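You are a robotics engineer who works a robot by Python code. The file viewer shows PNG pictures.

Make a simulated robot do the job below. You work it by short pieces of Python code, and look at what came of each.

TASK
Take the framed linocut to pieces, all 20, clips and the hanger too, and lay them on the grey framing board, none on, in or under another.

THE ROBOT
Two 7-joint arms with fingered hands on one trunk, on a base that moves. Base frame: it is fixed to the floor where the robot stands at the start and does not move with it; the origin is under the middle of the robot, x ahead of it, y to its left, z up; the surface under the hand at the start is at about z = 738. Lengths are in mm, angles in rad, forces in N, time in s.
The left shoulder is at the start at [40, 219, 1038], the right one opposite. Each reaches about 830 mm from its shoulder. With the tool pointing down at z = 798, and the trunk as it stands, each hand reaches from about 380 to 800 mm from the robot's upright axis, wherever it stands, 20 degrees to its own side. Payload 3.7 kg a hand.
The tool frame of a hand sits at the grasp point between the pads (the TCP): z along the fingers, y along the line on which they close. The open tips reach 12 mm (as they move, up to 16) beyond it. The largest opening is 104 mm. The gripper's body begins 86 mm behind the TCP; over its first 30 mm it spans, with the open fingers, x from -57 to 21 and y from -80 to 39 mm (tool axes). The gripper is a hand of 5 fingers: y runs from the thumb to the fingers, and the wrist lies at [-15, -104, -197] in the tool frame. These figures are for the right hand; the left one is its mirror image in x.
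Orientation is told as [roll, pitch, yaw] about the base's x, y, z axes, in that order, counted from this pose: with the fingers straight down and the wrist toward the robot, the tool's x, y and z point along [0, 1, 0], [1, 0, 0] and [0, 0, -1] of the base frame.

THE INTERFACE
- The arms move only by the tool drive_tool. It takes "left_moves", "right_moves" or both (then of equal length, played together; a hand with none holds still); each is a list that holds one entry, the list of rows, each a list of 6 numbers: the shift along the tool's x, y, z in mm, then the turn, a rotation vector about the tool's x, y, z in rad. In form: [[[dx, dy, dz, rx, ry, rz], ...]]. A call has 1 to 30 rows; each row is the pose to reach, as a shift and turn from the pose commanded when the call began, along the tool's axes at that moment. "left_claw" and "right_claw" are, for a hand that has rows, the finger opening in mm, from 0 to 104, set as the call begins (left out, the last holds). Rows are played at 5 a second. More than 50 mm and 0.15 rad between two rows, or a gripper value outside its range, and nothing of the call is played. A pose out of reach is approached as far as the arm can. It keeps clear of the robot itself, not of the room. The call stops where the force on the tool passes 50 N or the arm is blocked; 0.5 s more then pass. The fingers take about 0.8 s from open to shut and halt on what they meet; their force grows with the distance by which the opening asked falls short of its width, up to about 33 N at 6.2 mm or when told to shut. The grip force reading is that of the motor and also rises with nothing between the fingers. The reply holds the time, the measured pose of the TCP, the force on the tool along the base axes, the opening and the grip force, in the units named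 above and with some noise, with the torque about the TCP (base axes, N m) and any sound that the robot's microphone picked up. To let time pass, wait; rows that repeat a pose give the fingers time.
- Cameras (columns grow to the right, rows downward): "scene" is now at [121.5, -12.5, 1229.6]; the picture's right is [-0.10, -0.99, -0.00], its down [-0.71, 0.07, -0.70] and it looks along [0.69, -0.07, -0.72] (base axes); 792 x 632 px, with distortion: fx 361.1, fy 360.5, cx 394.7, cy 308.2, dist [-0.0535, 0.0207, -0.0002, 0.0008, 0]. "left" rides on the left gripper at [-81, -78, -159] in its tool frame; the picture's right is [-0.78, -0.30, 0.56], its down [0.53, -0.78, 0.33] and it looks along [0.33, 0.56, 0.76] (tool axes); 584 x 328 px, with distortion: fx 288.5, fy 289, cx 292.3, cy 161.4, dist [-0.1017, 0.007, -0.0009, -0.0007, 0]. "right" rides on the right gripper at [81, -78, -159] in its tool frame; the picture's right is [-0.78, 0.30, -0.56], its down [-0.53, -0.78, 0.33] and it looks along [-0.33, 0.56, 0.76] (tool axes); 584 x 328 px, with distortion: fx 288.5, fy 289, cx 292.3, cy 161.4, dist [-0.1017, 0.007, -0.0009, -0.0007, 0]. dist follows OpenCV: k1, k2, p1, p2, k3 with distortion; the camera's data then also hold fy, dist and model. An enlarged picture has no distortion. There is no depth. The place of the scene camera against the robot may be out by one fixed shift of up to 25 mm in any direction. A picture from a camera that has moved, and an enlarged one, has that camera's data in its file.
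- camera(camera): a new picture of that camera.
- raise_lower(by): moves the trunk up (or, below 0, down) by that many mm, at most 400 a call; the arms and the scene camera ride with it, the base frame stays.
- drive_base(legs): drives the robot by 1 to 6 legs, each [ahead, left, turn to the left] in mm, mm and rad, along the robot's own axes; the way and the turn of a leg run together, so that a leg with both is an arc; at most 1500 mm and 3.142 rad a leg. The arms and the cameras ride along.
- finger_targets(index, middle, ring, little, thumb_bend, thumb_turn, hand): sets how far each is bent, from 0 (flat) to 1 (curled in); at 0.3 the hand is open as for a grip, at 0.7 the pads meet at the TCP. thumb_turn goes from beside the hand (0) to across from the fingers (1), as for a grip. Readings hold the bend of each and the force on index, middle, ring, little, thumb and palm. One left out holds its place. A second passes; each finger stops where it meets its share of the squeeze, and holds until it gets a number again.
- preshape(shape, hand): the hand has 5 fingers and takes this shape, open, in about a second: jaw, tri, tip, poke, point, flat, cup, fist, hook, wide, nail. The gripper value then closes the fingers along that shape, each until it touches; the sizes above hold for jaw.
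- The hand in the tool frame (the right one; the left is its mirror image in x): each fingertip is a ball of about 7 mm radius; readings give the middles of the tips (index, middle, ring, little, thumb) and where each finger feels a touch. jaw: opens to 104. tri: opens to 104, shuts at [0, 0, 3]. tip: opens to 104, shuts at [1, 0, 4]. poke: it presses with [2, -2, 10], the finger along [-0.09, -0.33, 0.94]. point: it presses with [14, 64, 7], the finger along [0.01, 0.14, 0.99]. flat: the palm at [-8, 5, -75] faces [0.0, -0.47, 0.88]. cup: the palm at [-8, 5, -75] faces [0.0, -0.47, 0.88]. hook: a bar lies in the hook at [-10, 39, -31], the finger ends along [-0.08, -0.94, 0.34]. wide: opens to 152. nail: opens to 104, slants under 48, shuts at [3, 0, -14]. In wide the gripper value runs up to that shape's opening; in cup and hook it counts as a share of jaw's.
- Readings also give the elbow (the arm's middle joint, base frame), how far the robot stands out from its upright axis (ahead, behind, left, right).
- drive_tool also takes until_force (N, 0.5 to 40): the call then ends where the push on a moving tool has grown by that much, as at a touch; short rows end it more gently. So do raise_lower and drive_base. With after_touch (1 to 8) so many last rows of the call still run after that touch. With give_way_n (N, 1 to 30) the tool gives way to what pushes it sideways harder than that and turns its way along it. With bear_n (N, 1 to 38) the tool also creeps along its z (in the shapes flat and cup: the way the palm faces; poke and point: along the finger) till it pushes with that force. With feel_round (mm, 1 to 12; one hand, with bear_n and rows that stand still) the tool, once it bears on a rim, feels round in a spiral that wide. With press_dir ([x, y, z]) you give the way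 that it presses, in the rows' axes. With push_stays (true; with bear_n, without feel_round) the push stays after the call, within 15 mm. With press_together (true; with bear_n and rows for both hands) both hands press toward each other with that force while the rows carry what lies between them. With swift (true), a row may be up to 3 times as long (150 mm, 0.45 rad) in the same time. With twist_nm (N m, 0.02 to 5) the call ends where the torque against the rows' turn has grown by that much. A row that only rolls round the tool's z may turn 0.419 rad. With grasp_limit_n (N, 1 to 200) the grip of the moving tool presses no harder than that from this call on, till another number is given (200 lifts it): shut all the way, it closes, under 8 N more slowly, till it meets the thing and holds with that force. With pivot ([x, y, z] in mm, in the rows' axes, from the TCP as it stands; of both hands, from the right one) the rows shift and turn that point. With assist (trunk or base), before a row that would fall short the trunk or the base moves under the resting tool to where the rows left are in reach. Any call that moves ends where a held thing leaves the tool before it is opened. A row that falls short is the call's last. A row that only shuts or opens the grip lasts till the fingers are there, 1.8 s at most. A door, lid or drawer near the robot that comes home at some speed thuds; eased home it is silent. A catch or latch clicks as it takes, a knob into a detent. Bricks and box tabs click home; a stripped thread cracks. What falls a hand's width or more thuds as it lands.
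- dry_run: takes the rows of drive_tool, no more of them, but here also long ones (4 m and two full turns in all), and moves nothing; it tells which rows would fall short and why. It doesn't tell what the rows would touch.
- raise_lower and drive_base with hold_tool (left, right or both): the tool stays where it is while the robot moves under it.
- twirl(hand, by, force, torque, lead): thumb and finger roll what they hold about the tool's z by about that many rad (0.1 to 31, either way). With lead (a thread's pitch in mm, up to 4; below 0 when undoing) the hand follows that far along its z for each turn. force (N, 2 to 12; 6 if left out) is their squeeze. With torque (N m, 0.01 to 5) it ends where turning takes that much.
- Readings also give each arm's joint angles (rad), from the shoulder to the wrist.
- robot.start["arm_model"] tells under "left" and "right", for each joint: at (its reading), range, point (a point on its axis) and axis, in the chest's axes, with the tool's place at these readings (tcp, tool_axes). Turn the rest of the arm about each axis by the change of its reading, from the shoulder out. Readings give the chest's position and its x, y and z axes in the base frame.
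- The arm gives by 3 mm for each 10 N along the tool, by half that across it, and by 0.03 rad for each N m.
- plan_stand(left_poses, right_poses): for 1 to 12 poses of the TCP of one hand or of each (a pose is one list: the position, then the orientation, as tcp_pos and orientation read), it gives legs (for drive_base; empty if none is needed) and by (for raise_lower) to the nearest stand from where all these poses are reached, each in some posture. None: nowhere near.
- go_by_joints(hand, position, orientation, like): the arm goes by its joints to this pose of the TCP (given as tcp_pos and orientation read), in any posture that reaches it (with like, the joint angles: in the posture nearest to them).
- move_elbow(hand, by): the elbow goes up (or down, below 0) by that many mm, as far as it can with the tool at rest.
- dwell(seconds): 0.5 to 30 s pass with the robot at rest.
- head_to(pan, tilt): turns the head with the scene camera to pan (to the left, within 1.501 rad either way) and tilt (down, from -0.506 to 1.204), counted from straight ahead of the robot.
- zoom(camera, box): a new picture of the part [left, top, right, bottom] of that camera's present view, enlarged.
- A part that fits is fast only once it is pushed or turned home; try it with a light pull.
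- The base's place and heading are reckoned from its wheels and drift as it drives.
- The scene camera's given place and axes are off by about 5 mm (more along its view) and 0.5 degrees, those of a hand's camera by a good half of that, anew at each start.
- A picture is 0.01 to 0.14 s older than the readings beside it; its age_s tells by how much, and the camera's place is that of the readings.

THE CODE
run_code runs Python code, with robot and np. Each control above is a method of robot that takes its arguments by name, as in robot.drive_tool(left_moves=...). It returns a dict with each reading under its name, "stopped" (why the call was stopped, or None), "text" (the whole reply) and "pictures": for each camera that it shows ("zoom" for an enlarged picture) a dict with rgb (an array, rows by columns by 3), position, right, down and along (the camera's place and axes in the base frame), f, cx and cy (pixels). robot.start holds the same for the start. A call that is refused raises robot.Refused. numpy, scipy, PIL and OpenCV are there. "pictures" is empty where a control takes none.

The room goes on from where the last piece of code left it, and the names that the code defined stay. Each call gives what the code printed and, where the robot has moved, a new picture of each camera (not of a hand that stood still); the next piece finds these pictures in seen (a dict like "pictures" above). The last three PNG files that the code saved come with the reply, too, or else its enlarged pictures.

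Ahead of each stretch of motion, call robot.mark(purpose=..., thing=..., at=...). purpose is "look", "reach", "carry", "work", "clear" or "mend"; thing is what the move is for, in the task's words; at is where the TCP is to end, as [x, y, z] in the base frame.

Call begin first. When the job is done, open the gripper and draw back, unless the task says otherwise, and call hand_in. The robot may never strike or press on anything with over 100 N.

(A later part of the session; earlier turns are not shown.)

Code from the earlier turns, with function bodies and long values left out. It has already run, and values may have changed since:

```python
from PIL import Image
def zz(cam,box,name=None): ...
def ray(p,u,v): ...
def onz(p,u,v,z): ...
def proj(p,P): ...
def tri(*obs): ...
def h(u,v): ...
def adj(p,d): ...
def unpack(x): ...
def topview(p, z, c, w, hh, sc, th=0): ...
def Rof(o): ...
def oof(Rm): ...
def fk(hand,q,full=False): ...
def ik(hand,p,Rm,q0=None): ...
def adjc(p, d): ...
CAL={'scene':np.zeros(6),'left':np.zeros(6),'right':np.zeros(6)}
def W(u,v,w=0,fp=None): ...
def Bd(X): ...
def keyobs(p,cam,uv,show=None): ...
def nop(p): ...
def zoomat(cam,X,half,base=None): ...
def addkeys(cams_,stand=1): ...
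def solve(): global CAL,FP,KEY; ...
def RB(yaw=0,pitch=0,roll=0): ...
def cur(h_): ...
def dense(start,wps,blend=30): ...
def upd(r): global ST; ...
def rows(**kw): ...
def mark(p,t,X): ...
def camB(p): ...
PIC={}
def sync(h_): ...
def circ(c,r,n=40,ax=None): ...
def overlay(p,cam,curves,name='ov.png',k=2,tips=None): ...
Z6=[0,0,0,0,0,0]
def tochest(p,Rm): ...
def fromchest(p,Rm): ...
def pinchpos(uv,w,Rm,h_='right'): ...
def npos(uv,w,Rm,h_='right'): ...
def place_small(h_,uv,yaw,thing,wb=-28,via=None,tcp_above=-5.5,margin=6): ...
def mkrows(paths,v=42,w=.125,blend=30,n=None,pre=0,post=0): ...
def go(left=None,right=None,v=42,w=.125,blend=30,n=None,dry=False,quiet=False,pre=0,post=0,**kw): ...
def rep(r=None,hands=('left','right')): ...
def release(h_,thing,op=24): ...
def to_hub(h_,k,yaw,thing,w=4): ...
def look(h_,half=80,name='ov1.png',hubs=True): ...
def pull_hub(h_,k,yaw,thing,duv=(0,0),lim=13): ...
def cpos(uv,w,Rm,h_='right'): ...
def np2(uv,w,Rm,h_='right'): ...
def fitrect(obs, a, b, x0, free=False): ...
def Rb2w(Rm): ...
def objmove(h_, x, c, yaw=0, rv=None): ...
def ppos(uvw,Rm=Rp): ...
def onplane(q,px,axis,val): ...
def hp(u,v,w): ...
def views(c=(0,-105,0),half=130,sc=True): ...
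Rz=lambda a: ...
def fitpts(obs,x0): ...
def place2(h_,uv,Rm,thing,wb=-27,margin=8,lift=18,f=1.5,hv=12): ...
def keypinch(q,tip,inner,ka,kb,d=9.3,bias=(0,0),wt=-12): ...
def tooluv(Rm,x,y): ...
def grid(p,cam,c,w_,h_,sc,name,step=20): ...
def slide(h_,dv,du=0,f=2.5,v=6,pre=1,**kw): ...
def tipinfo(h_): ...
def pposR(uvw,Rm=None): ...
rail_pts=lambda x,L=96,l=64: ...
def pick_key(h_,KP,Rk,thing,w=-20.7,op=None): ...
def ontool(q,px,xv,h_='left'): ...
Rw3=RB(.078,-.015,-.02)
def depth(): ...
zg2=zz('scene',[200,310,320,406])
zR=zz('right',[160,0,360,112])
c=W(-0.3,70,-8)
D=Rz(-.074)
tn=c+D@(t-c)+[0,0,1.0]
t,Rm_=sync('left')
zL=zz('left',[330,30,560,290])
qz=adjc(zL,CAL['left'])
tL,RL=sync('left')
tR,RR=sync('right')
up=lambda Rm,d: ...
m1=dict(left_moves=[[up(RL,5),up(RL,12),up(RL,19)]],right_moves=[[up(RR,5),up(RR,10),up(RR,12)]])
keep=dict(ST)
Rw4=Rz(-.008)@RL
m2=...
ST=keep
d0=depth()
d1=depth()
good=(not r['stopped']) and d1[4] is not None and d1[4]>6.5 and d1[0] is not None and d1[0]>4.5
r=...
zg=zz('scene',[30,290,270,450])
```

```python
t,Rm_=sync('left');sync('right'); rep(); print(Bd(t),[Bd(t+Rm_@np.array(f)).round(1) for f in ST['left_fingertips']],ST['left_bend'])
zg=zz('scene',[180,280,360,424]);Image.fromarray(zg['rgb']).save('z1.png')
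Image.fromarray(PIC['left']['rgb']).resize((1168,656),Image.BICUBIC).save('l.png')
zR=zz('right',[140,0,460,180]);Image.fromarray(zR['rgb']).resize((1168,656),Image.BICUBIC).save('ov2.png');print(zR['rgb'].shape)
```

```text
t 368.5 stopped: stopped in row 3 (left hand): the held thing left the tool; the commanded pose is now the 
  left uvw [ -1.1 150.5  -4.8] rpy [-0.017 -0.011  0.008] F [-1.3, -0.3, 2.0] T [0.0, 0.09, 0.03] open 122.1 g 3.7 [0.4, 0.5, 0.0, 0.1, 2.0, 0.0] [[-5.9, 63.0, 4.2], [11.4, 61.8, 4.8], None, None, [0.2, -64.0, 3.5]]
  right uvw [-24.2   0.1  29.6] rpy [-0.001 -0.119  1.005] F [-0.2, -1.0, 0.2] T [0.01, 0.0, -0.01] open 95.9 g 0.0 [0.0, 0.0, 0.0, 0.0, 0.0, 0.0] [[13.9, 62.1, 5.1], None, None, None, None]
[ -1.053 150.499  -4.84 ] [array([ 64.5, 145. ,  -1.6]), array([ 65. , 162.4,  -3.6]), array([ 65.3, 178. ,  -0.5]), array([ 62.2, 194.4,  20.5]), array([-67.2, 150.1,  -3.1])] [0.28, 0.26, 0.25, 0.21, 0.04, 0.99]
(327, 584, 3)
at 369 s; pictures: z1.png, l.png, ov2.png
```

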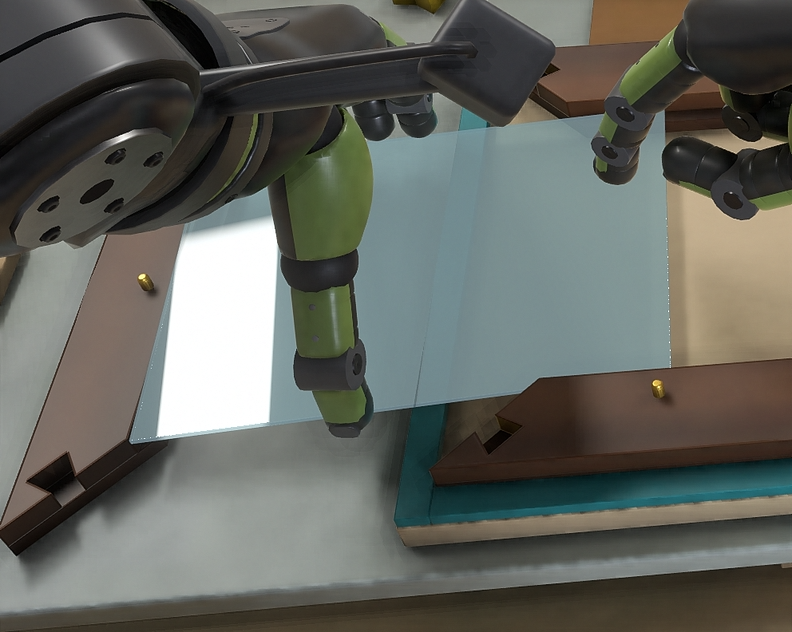

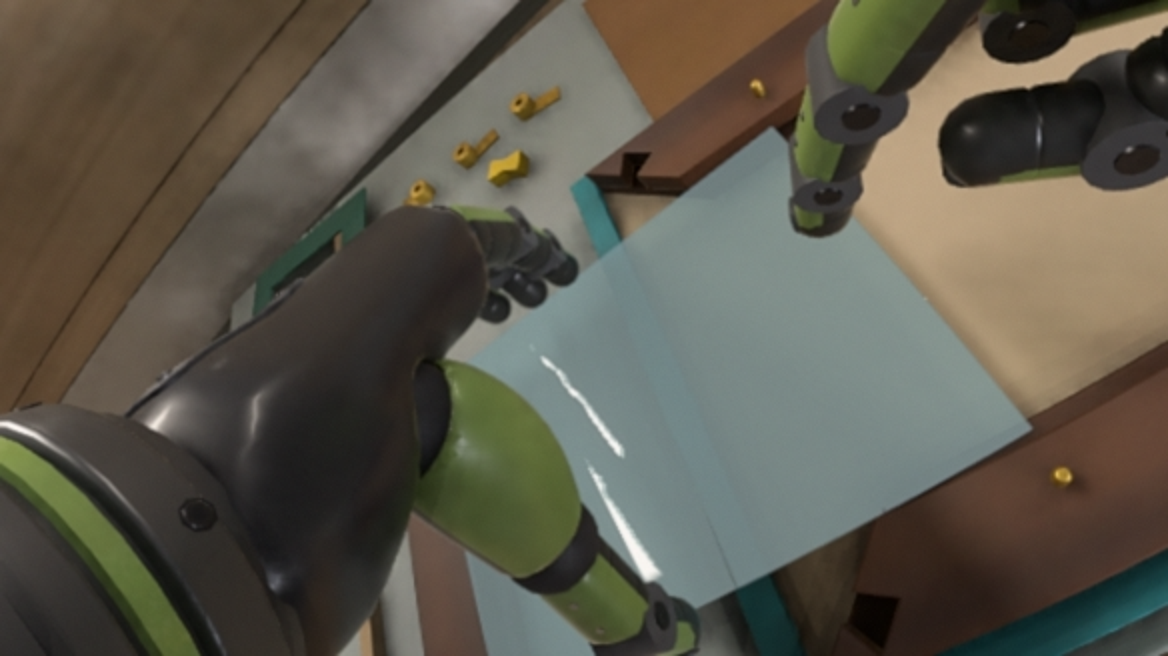

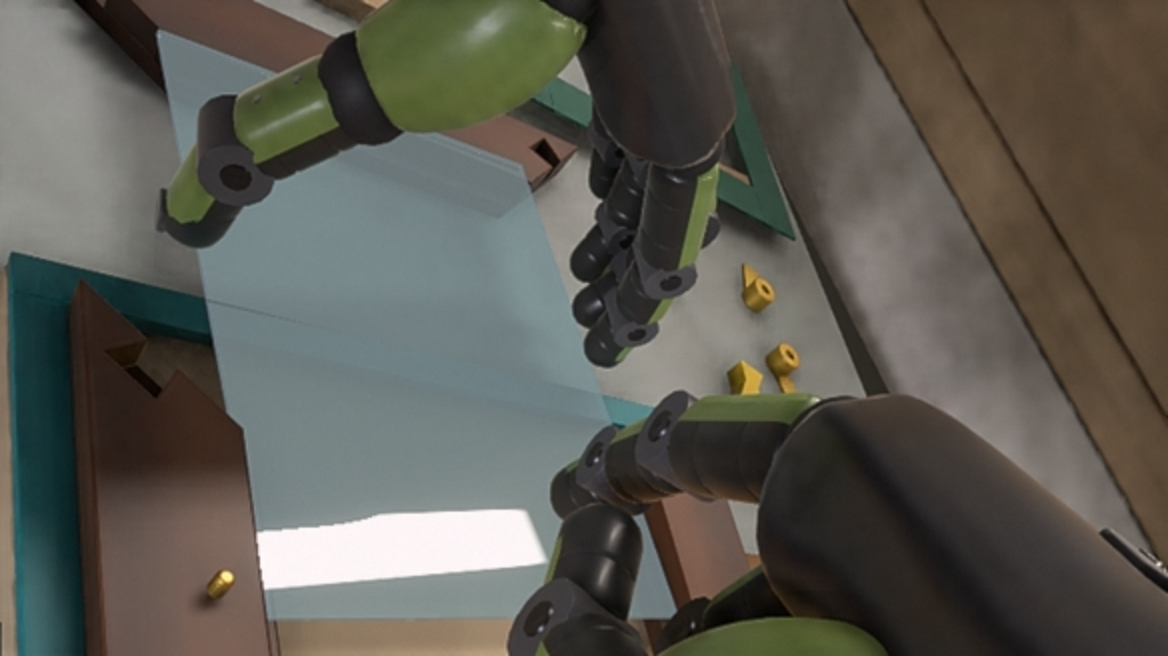

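```python
qg=adjc(zg,CAL['scene']);qL=adjc(PIC['left'],CAL['left']);qR=adjc(zR,CAL['right'])
obs=[(qg,(-1,1),(131,441)),(qg,(1,-1),(662,112)),(qL,(1,-1),h(773,127)),(qL,(-1,-1),h(1032,430))]
xg,res=fitrect(obs,126,177.5,np.array([-2,138,-8,0,0,0.]));print(xg.round(3),res)
print(onplane(qg,(131,441),2,-9.5).round(1),onplane(qg,(662,112),2,-5.5).round(1),onplane(qL,h(773,127),2,-5.5).round(1),onplane(qL,h(1032,430),2,-5.5).round(1))
print([onplane(qR,h(*px),2,w_).round(1) for px,w_ in[((158,31),-9.5),((519,163),-9.5),((270,619),-5.5)]])
```

```text
[ -2.011 138.261  -9.404  -0.051   0.035   0.044] [-0.2  0.1  0.8 -1.6  0.2  1.4 -0.  -0. ]
[-70.2 222.9  -9.5] [61.  52.9 -5.5] [65.  52.1 -5.5] [-60.6  46.5  -5.5]
[array([-71.5, 222.7,  -9.5]), array([ 54.3, 230.2,  -9.5]), array([-62.9,  45.7,  -5.5])]
at 369 s; pictures: none, as the robot has not moved
```

```python
Rw5=RB(.05,-.028,-.02)
t,_=sync('left')
tg=W(-5.0,149.5,-21.5)
mark('mend','glass',tg)
r=go(left=[(W(-5,149.5,-5),Rw5),(tg,Rw5)],v=5,w=.05,blend=3,left_claw=139,until_force=2.5)
t,Rm_=sync('left'); print(Bd(t),[Bd(t+Rm_@np.array(f)).round(1) for f in ST['left_fingertips']])
if not r['stopped']:
    kw={}
    r=go(left=[(tg,Rw5)],v=8,n=1,post=2,left_claw=112,grasp_limit_n=14)
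    print('depth',depth())
    t,Rm_=sync('left'); print(Bd(t),[Bd(t+Rm_@np.array(f)).round(1) for f in ST['left_fingertips']],ST['left_bend'])
    print([None if c is None else Bd(t+Rm_@np.array(c)).round(1) for c in ST['left_touch']])
zg=zz('scene',[180,280,360,424]);Image.fromarray(zg['rgb']).save('z1.png')
sync('right');zR=zz('right',[140,0,460,180]);Image.fromarray(zR['rgb']).resize((1168,656),Image.BICUBIC).save('ov2.png')
```

```text
t 369.9 stopped: 
  left uvw [ -4.3 150.4 -22.8] rpy [-0.02  -0.027  0.045] F [-0.6, 0.6, -0.1] T [-0.01, 0.01, 0.0] open 138.2 g 0.0 [0.0, 0.0, 0.1, 0.0, 0.0, 0.0] 
[ -4.989 150.013 -22.215] [array([ 71. , 147.5, -10.7]), array([ 71.4, 165.1, -14.1]), array([ 69.7, 180.9, -10.1]), array([ 65. , 197.9,  10.6]), array([-82.7, 147.3, -15.7])]
t 371.0 stopped: 
  left uvw [ -3.6 150.  -21.1] rpy [-0.019 -0.028  0.055] F [0.5, 0.8, 1.3] T [-0.01, -0.1, -0.01] open 124.5 g 14.2 [7.9, 3.2, 2.2, 0.0, 12.6, 0.0] [[-5.5, 64.9, -9.2], [11.6, 65.1, -8.4], [27.7, 64.0, -9.1], None, [-1.2, -62.4, -14.0]]
  > left_mean force: [0.63, 0.6, 1.81]
depth [5.0, 6.6, 3.4, None, 10.0]
[ -4.849 150.119 -20.296] [array([ 65.5, 148. , -13.9]), array([ 62.9, 165.5, -16.7]), array([ 63.2, 180.8, -13.1]), array([ 51.1, 197. ,   1.8]), array([-74. , 145.9, -18.3])] [0.24, 0.25, 0.23, 0.27, 0.0, 1.0]
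[array([ 59.9, 148.3,  -9.1]), array([ 59.3, 165.3, -10.2]), array([ 57.3, 181.4,  -9.9]), None, array([-67.5, 145.9,  -8.1])]
at 371 s; pictures: scene, left, z1.png, ov2.png
```

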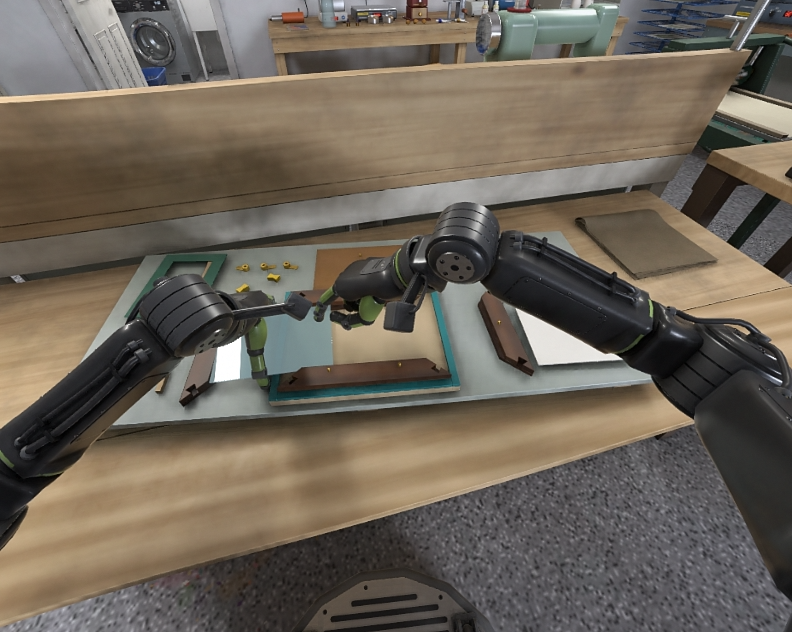

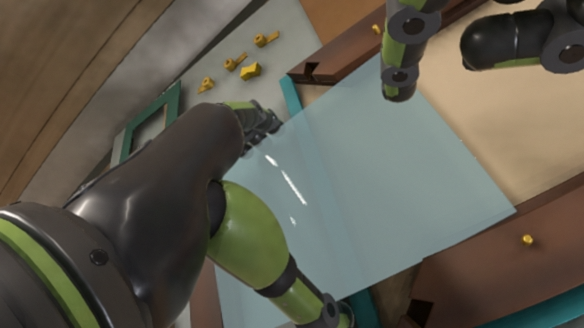

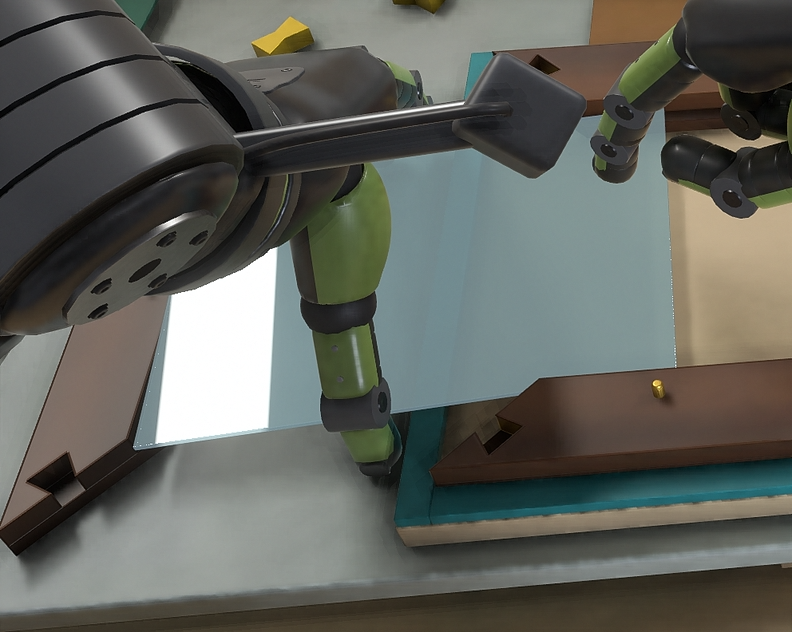

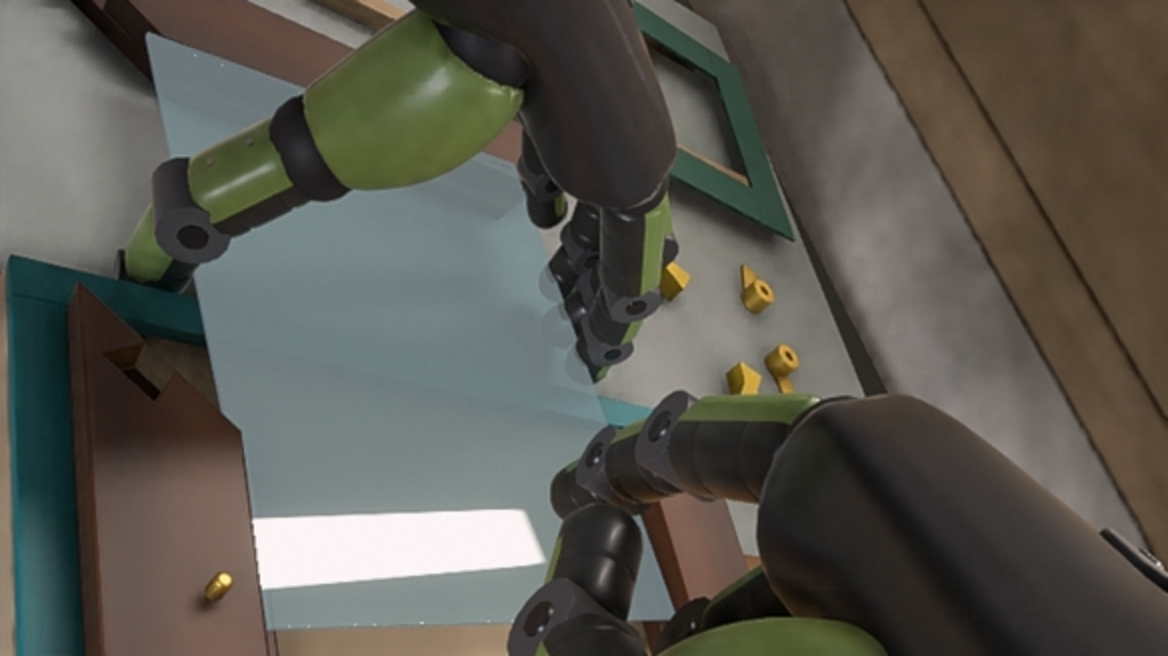

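```python
tL,RL=sync('left');tR,RR=sync('right')
c=W(-0.3,70,-8); D=Rz(-.04)
t1=c+D@(tL-c); R1=D@RL
m1=mkrows({'left':[(t1+[0,0,1.5],R1),(t1+[0,0,5.5],R1)]},v=2,blend=1,n=4,post=2)
keep=dict(ST)
ST['left_tcp_pos']=t1+[0,0,5.5];ST['left_orientation']=oof(R1)
Rw4=Rz(-.015)@R1
m2=mkrows({'left':[(t1+[0,0,19],R1),(W(-4,200,-1),None),(W(-22.5,366,-1),Rw4),(W(-22.5,367,-16),Rw4)],'right':[(tR+[0,0,6],None),(W(-80,0,32),RB(0))]},v=38,w=.13,blend=8)
ST=keep
# gentle start of the lift
print(np.round(m2['left_moves'][0],1))
d0=depth()
mark('carry','glass',W(-22.5,367,-21))
r=upd(robot.drive_tool(**m1)); d1=depth(); print(r['clock'],r['stopped'],d0,d1,ST['left_finger forces'],ST['left_ft_force'],ST.get('left_mean force'),ST['left_opening'],Bd(ST['left_tcp_pos']))
good=(not r['stopped']) and d1[4] is not None and d1[4]>7.5 and d1[0] is not None and d1[0]>3
if good:
    r=upd(robot.drive_tool(**m2)); print(r['clock'],r['stopped'],depth(),ST['left_finger forces'],ST['left_ft_force'],Bd(ST['left_tcp_pos']))
    if not r['stopped']:
        r=upd(robot.drive_tool(left_moves=[[up(RL,-2.5),up(RL,-5),up(RL,-7)]],until_force=2)); print(r['clock'],r['stopped'],depth(),ST['left_finger forces'],ST['left_ft_force'],Bd(ST['left_tcp_pos']))
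zg=zz('scene',[60,290,300,450]);Image.fromarray(zg['rgb']).save('z1.png')
```

```text
[[  1.1   0.3 -11.2  -0.    0.    0. ]
 [ 23.5  -0.4 -14.2  -0.    0.    0. ]
 [ 52.3  -1.6 -15.    0.   -0.    0. ]
 [ 80.9  -4.4 -15.7   0.   -0.    0. ]
 [109.6  -7.2 -16.5   0.   -0.    0. ]
 [138.3 -10.  -17.2   0.   -0.    0. ]
 [166.9 -12.8 -17.9   0.   -0.    0. ]
 [195.6 -15.6 -18.6   0.   -0.    0. ]
 [213.8 -17.4 -17.2   0.   -0.    0. ]
 [216.7 -17.9  -7.7   0.   -0.    0. ]
 [217.  -18.   -4.1   0.   -0.    0. ]]
372.4 None [5.0, 6.6, 3.4, None, 10.0] [4.9, 5.3, 3.3, None, 9.2] [8.8, 3.9, 2.2, 0.1, 14.2, 0.1] [-0.1, -0.4, 0.2] [-0.04, 0.01, -0.73] 124.0 [ -0.235 149.72  -16.417]
375.8 None [3.2, 7.0, 4.4, None, 9.0] [8.5, 3.7, 2.0, 0.1, 14.2, 0.1] [0.4, -0.2, -1.1] [-23.047 366.334 -18.917]
377.4 stopped in row 3 (left hand): the force on the tool changed by as much as was asked; the commanded pose now lies on the row's line, as far along as the tool got [4.2, 3.1, 4.0, None, 7.4] [8.0, 4.3, 2.9, 0.1, 13.8, 0.0] [-1.1, 0.3, 1.1] [-22.373 367.18  -23.117]
at 377 s; pictures: scene, right, left, z1.png
```

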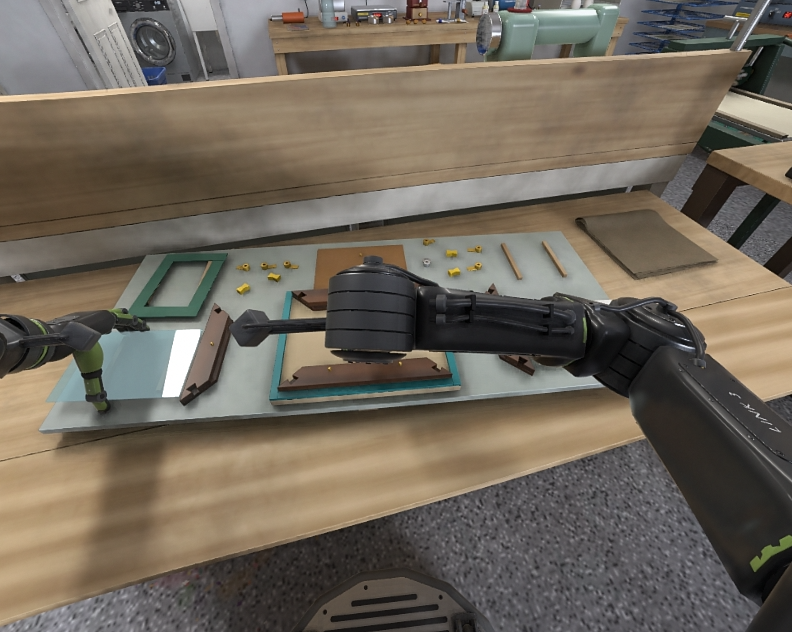

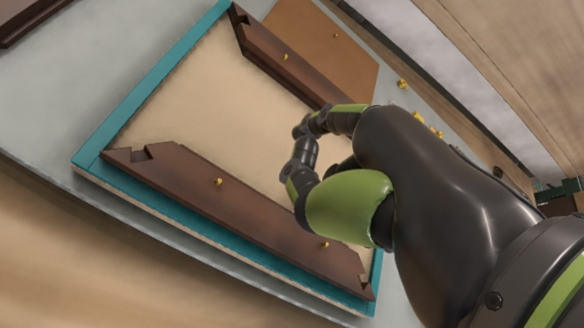

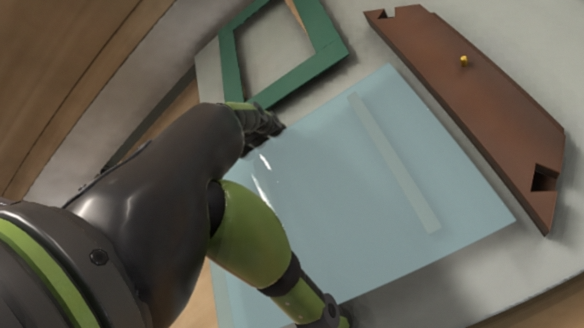

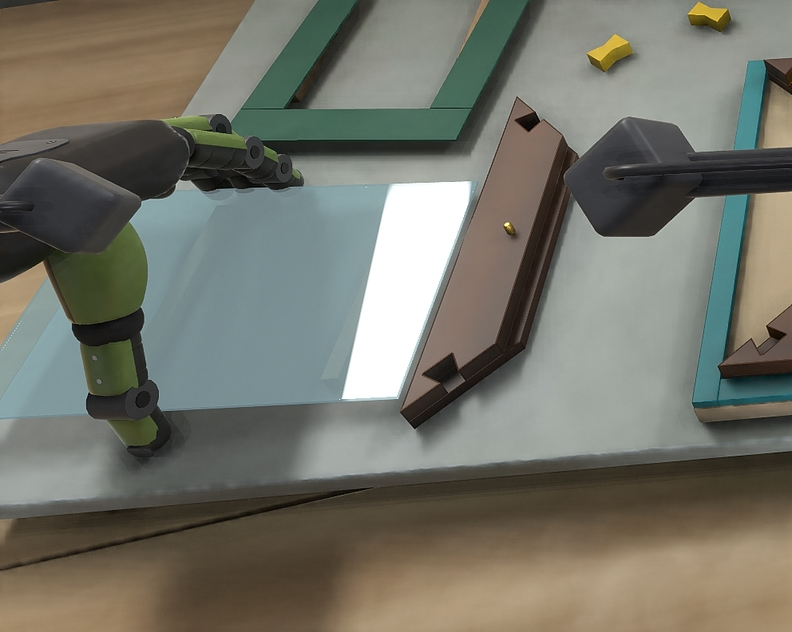

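```python
t,_=sync('left'); mark('clear','glass',t)
r=rows(left_moves=[[Z6,Z6,Z6]],grasp_limit_n=2); print(depth())
r=rows(left_moves=[[Z6]],left_claw=142)
sync('left')
zg=zz('scene',[20,290,260,450]);Image.fromarray(zg['rgb']).save('z1.png')
Image.fromarray(PIC['left']['rgb']).resize((1168,656),Image.BICUBIC).save('l.png')
sync('right');Image.fromarray(PIC['right']['rgb']).resize((1168,656),Image.BICUBIC).save('r.png')
```

```text
t 378.4 stopped: 
  left uvw [-22.4 367.2 -23.4] rpy [-0.024 -0.026 -0.003] F [0.3, -0.1, -0.4] T [0.01, 0.01, 0.0] open 128.8 g 2.1 [0.2, 0.2, 0.1, 0.0, 0.3, 0.0] 
  > left_mean force: [0.01, 0.31, 0.4]
[None, None, None, None, 4.5]
t 379.3 stopped: 
  left uvw [-22.4 367.2 -23.5] rpy [-0.024 -0.026 -0.003] F [0.0, 0.0, 0.6] T [0.01, -0.04, 0.0] open 141.3 g 0.0 [0.0, 0.1, 0.0, 0.0, 0.1, 0.0] 
  > left_mean force: [-0.05, -0.21, 0.25]
at 379 s; pictures: scene, left, z1.png, l.png, r.png
```

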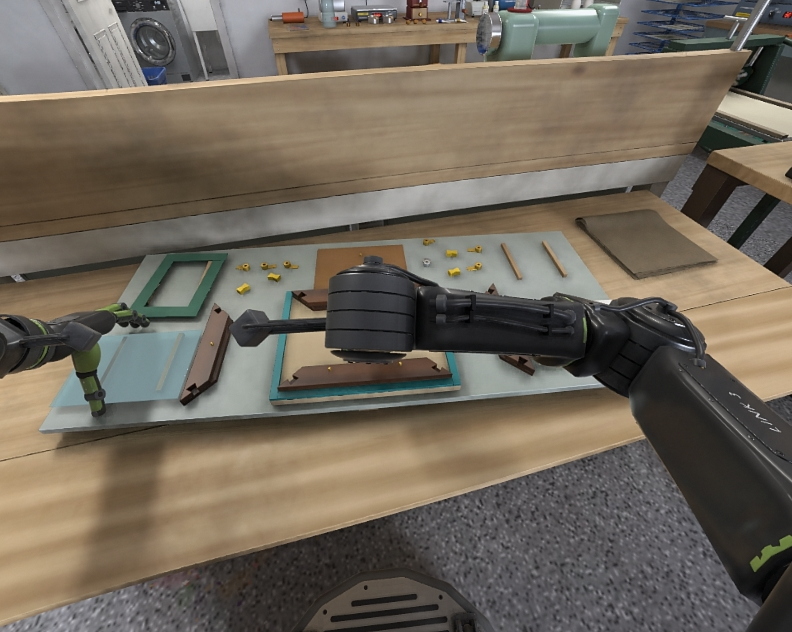

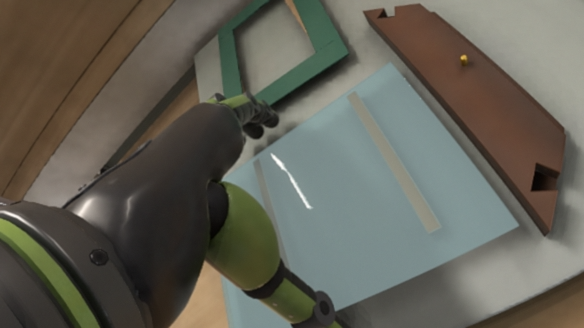

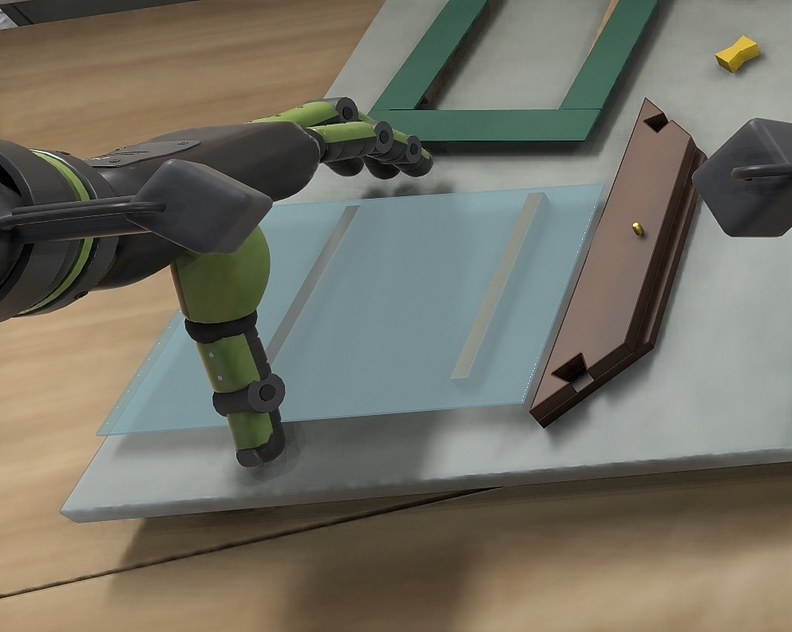

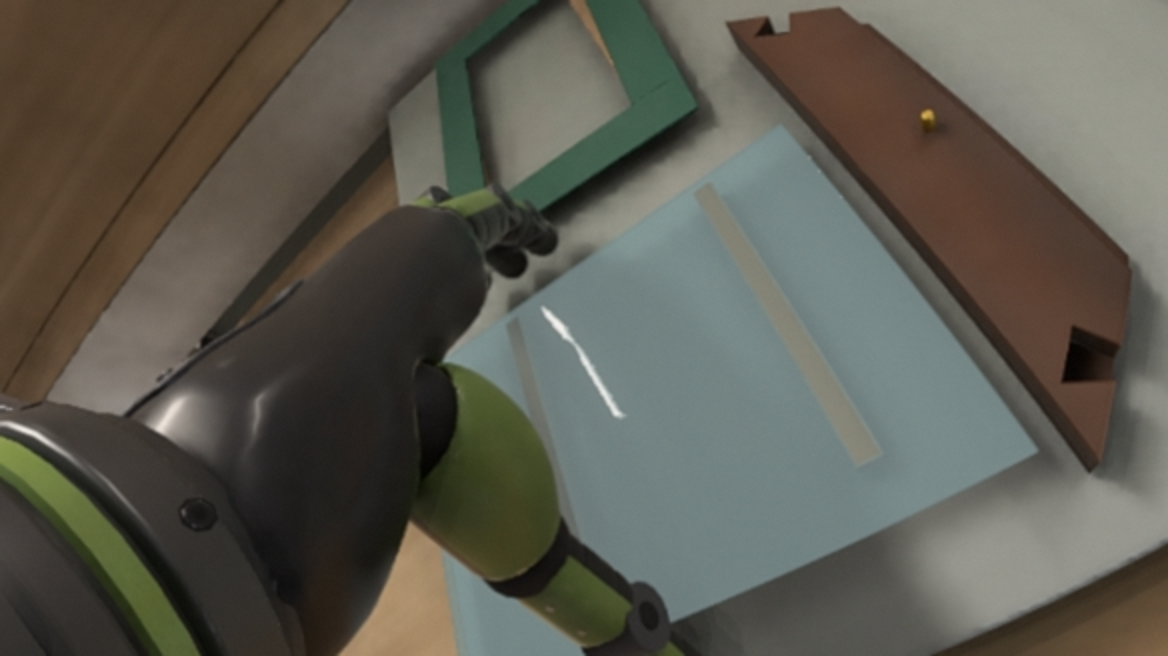

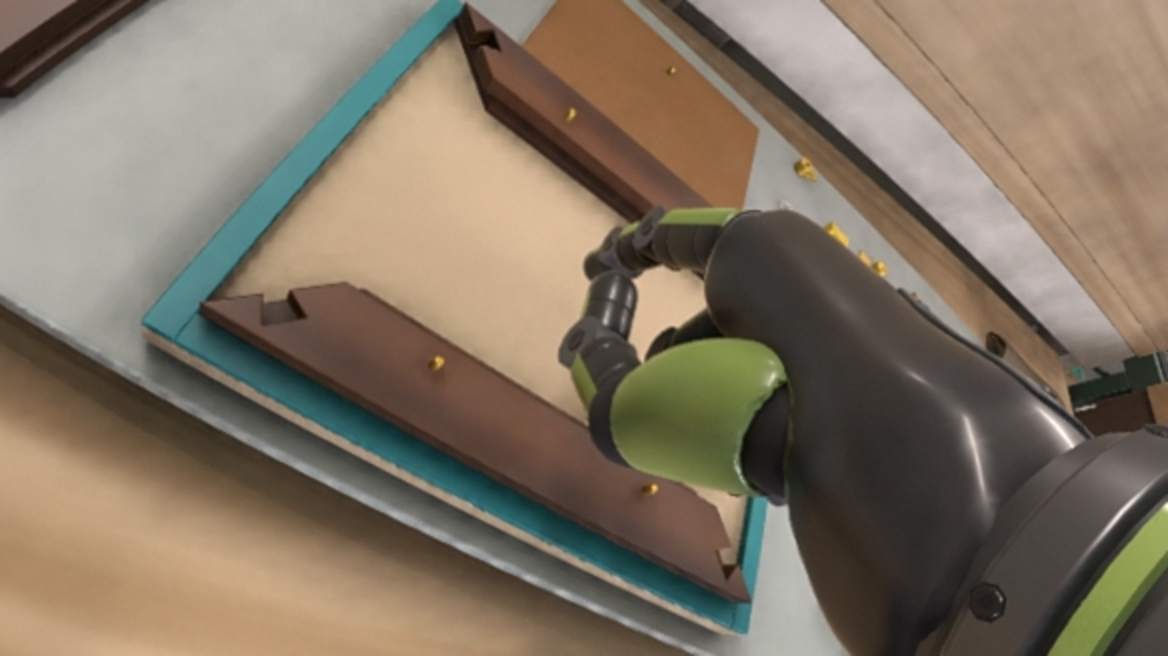

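```python
qL=adjc(PIC['left'],CAL['left'])
print([onplane(qL,h(*px),2,-16.2).round(1) for px in[(781,125),(1037,451)]],[onplane(qL,h(*px),2,-12).round(1) for px in[(727,23),(1091,471)]])
za=zz('left',[310,32,370,66]); zb=zz('left',[365,48,425,82]); zc=zz('scene',[178,304,208,328])
for z_,n in((za,'ov1.png'),(zb,'ov2.png'),(zc,'z1.png')):
    im=Image.fromarray(z_['rgb']); im.resize((im.width*2,im.height*2),Image.BICUBIC).save(n) if n!='z1.png' else im.save(n)
```

```text
[array([ 33.6, 265.1, -16.2]), array([-90.5, 265.6, -16.2])] [array([ 90.1, 255.9, -12. ]), array([-99.6, 259.7, -12. ])]
at 379 s; pictures: ov1.png, ov2.png, z1.png
```

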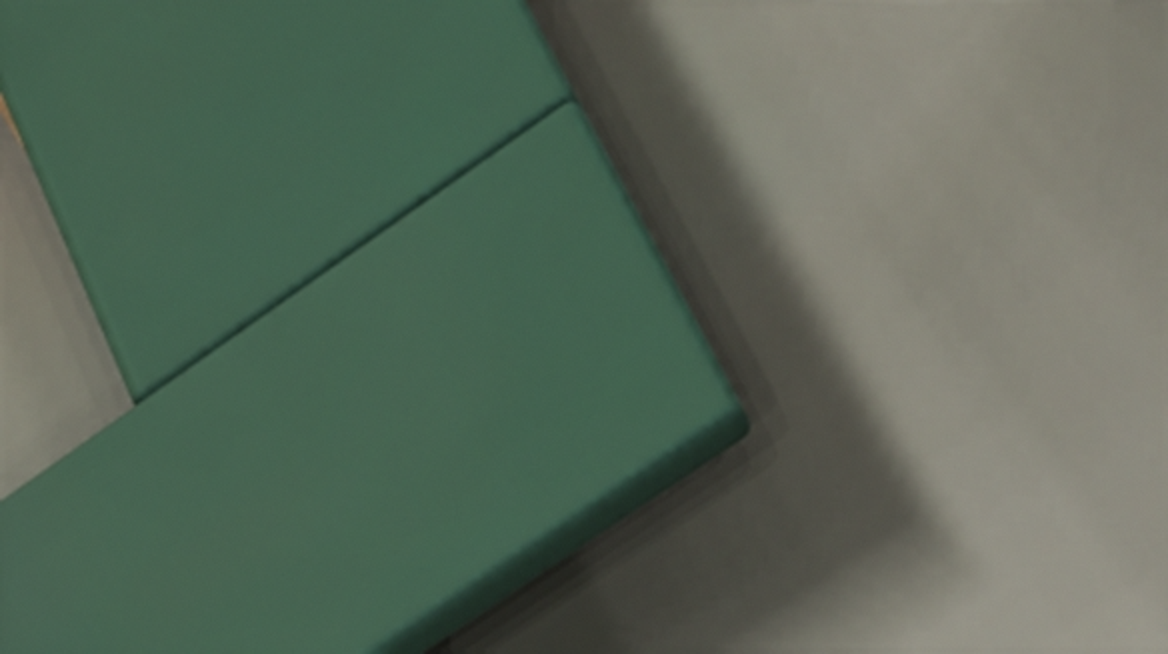

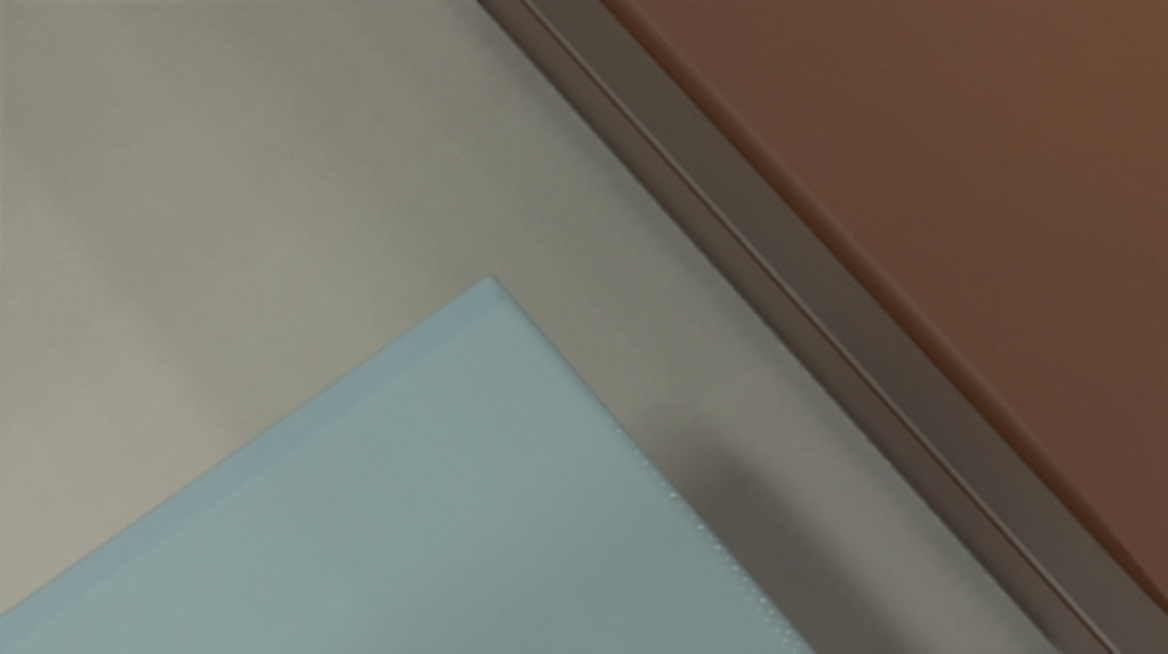

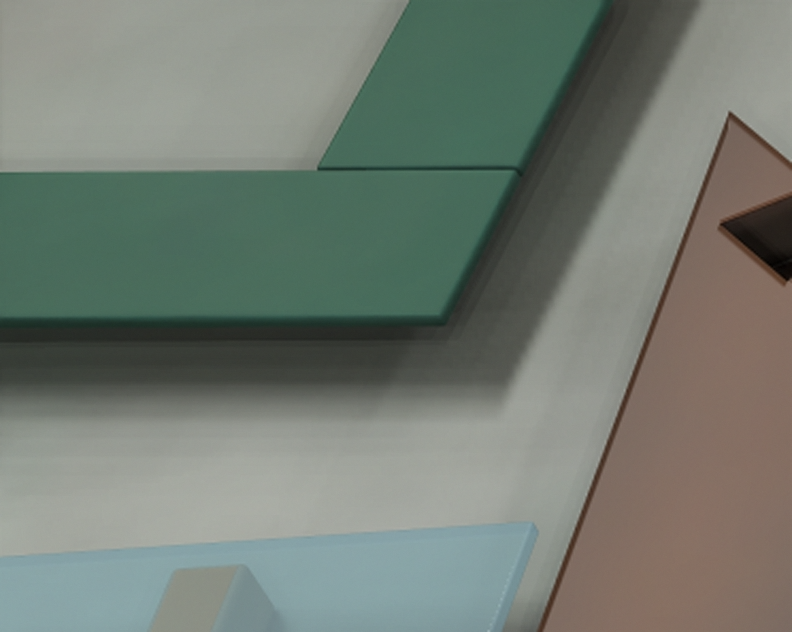

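```python
qR=adjc(PIC['right'],CAL['right'])
print([onplane(qR,h(*px),2,0).round(1) for px in[(203,303),(347,282),(715,503),(749,601),(464,4),(490,92)]])
Rt=RB(0,-.04,0)
mark('reach','near long rail',W(-80.5,3,6))
r=upd(robot.preshape(shape='tri',hand='right'))
sync('right')
r=go(right=[(W(-80.5,3,20),Rt)],v=8,right_claw=44,post=1)
t,Rm_=sync('right'); print(Bd(t),ST['right_fingertips'],[Bd(t+Rm_@np.array(f)).round(1) for f in ST['right_fingertips']])
p=zoomat('right',W(-80,0,5),110,PIC['right']); overlay(p,'right',[np.array([W(-96,-30),W(-96,30),W(-64,30),W(-64,-30)])],'ov1.png',tips='right')
```

```text
[array([-96.9, 121. ,   0. ]), array([-65.3,  90. ,   0. ]), array([-63.5, -88.1,   0. ]), array([ -96.3, -119. ,    0. ]), array([ 93.3, 122.2,   0. ]), array([54.4, 87.9,  0. ])]
t 382.1 stopped: 
  right uvw [-81.1   2.2  19.3] rpy [ 0.004 -0.038 -0.002] F [0.6, 0.0, 0.6] T [0.01, 0.02, 0.0] open 51.0 g 3.2 [0.0, 0.1, 0.0, 0.0, 0.1, 0.1] 
[-80.595   2.027  21.418] [[8.6, 30.8, 4.1], [-8.7, 31.7, 4.2], [-24.6, -7.2, -55.9], [-37.2, -8.5, -62.6], [0.3, -32.5, 3.1]] [array([-49.7,  10.6,  18.5]), array([-48.8,  -6.7,  18.4]), array([-90. , -22.8,  76.9]), array([-91.5, -35.4,  83.5]), array([-113. ,    2.4,   17.1])]
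at 382 s; pictures: scene, right, ov1.png
```

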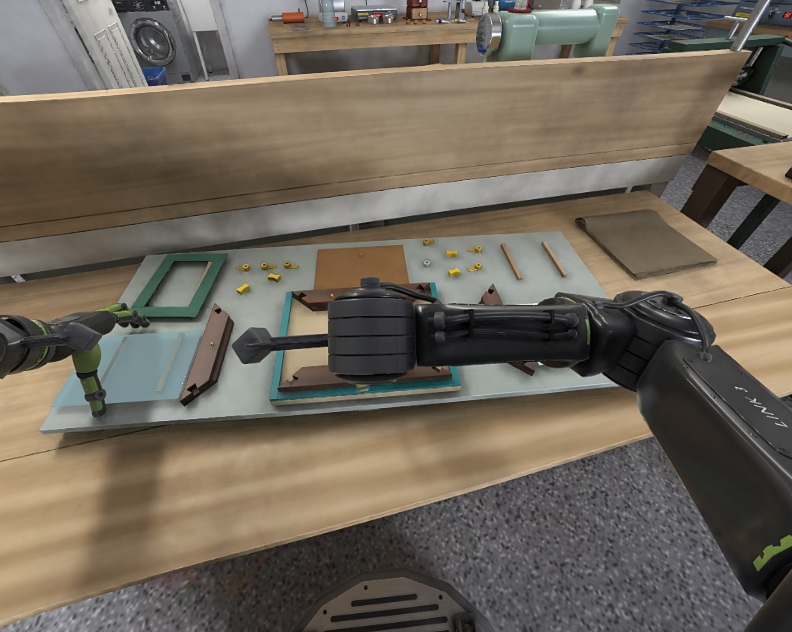

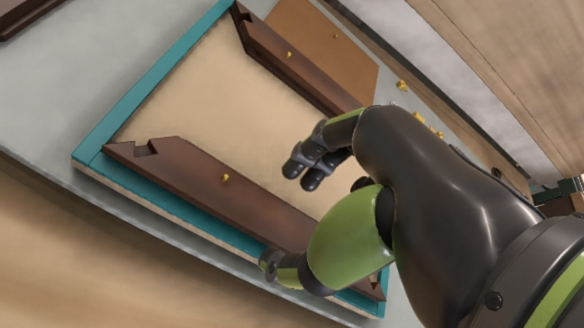

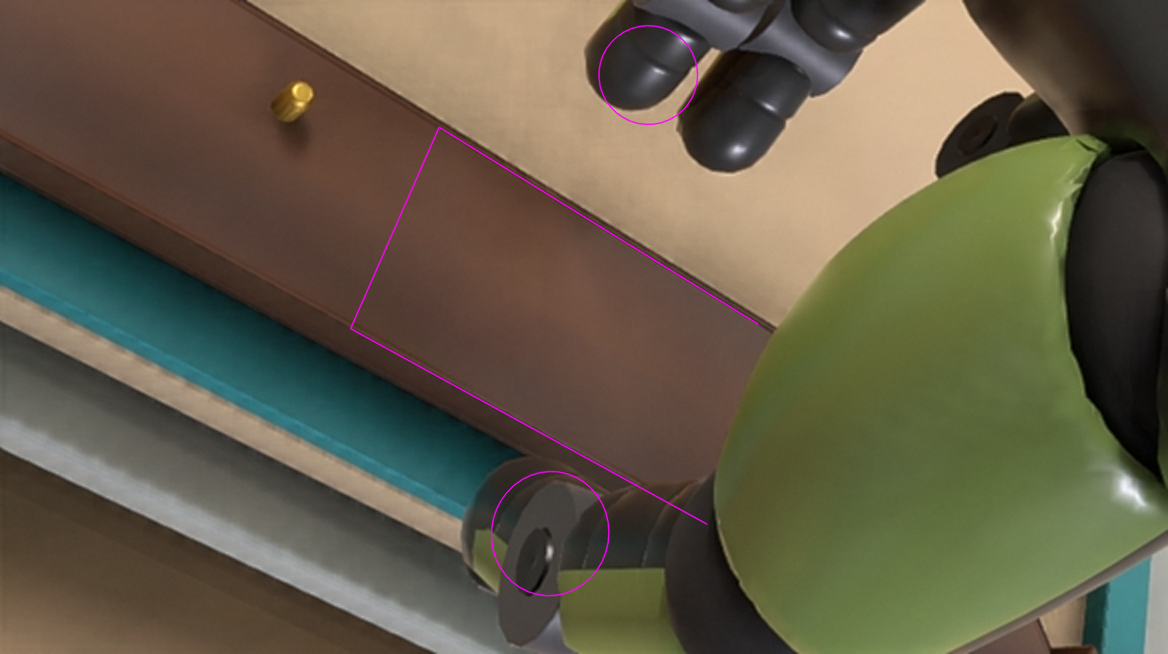

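```python
r=go(right=[(W(-80.3,2,-1),Rt)],v=4.5,right_claw=39,until_force=2)
t,Rm_=sync('right'); print(Bd(t),[Bd(t+Rm_@np.array(f)).round(1) for f in ST['right_fingertips']])
if Bd(t)[2]<5.5:
    r=rows(right_moves=[[Z6]],right_claw=0,grasp_limit_n=20,bear_n=2)
    t,Rm_=sync('right'); print(Bd(t),[Bd(t+Rm_@np.array(f)).round(1) for f in ST['right_fingertips']])
    print([None if c is None else Bd(t+Rm_@np.array(c)).round(1) for c in ST['right_touch']])
p=zoomat('right',W(-80,0,5),110,PIC['right']); overlay(p,'right',[],'ov1.png')
zr=zz('scene',[440,250,640,410]);Image.fromarray(zr['rgb']).save('z1.png')
```

```text
t 383.9 stopped: stopped in row 5 (right hand): the force on the tool changed by as much as was asked; the 
  right uvw [-81.1   3.5  -0.1] rpy [-0.002 -0.042  0.001] F [0.0, -0.2, 0.5] T [-0.02, 0.01, -0.03] open 38.8 g 0.1 [0.0, 0.0, 0.0, 0.0, 0.9, 0.0] [None, None, None, None, [0.2, -26.9, 10.0]]
[-81.089   2.744   2.506] [array([-54.2,  10.4,   0. ]), array([-55. ,  -7.3,  -0.2]), array([-90.5, -21.6,  58.2]), array([-91.9, -32.2,  63.6]), array([-108.7,    3.2,   -1.8])]
t 389.0 stopped: 
  right uvw [-80.8   3.2   0.3] rpy [-0.005 -0.04  -0.004] F [0.6, -0.2, 2.2] T [0.0, 0.01, -0.11] open 29.3 g 19.6 [7.8, 9.5, 0.0, 0.0, 17.1, 0.0] [[11.1, 20.0, 9.5], [-4.9, 21.1, 11.9], None, None, [-5.6, -26.7, 11.3]]
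[-81.251   3.56    3.743] [array([-59.9,  11.7,   1. ]), array([-57.9,  -5.4,   0.5]), array([-88. , -21.1,  68.7]), array([-89. , -32.8,  73.9]), array([-106.9,    4. ,   -0.1])]
[array([-60.8,  14.6,  -5. ]), array([-59.7,  -1.4,  -7.2]), None, None, array([-107.5,   -2. ,   -8.6])]
at 391 s; pictures: scene, right, ov1.png, z1.png
```

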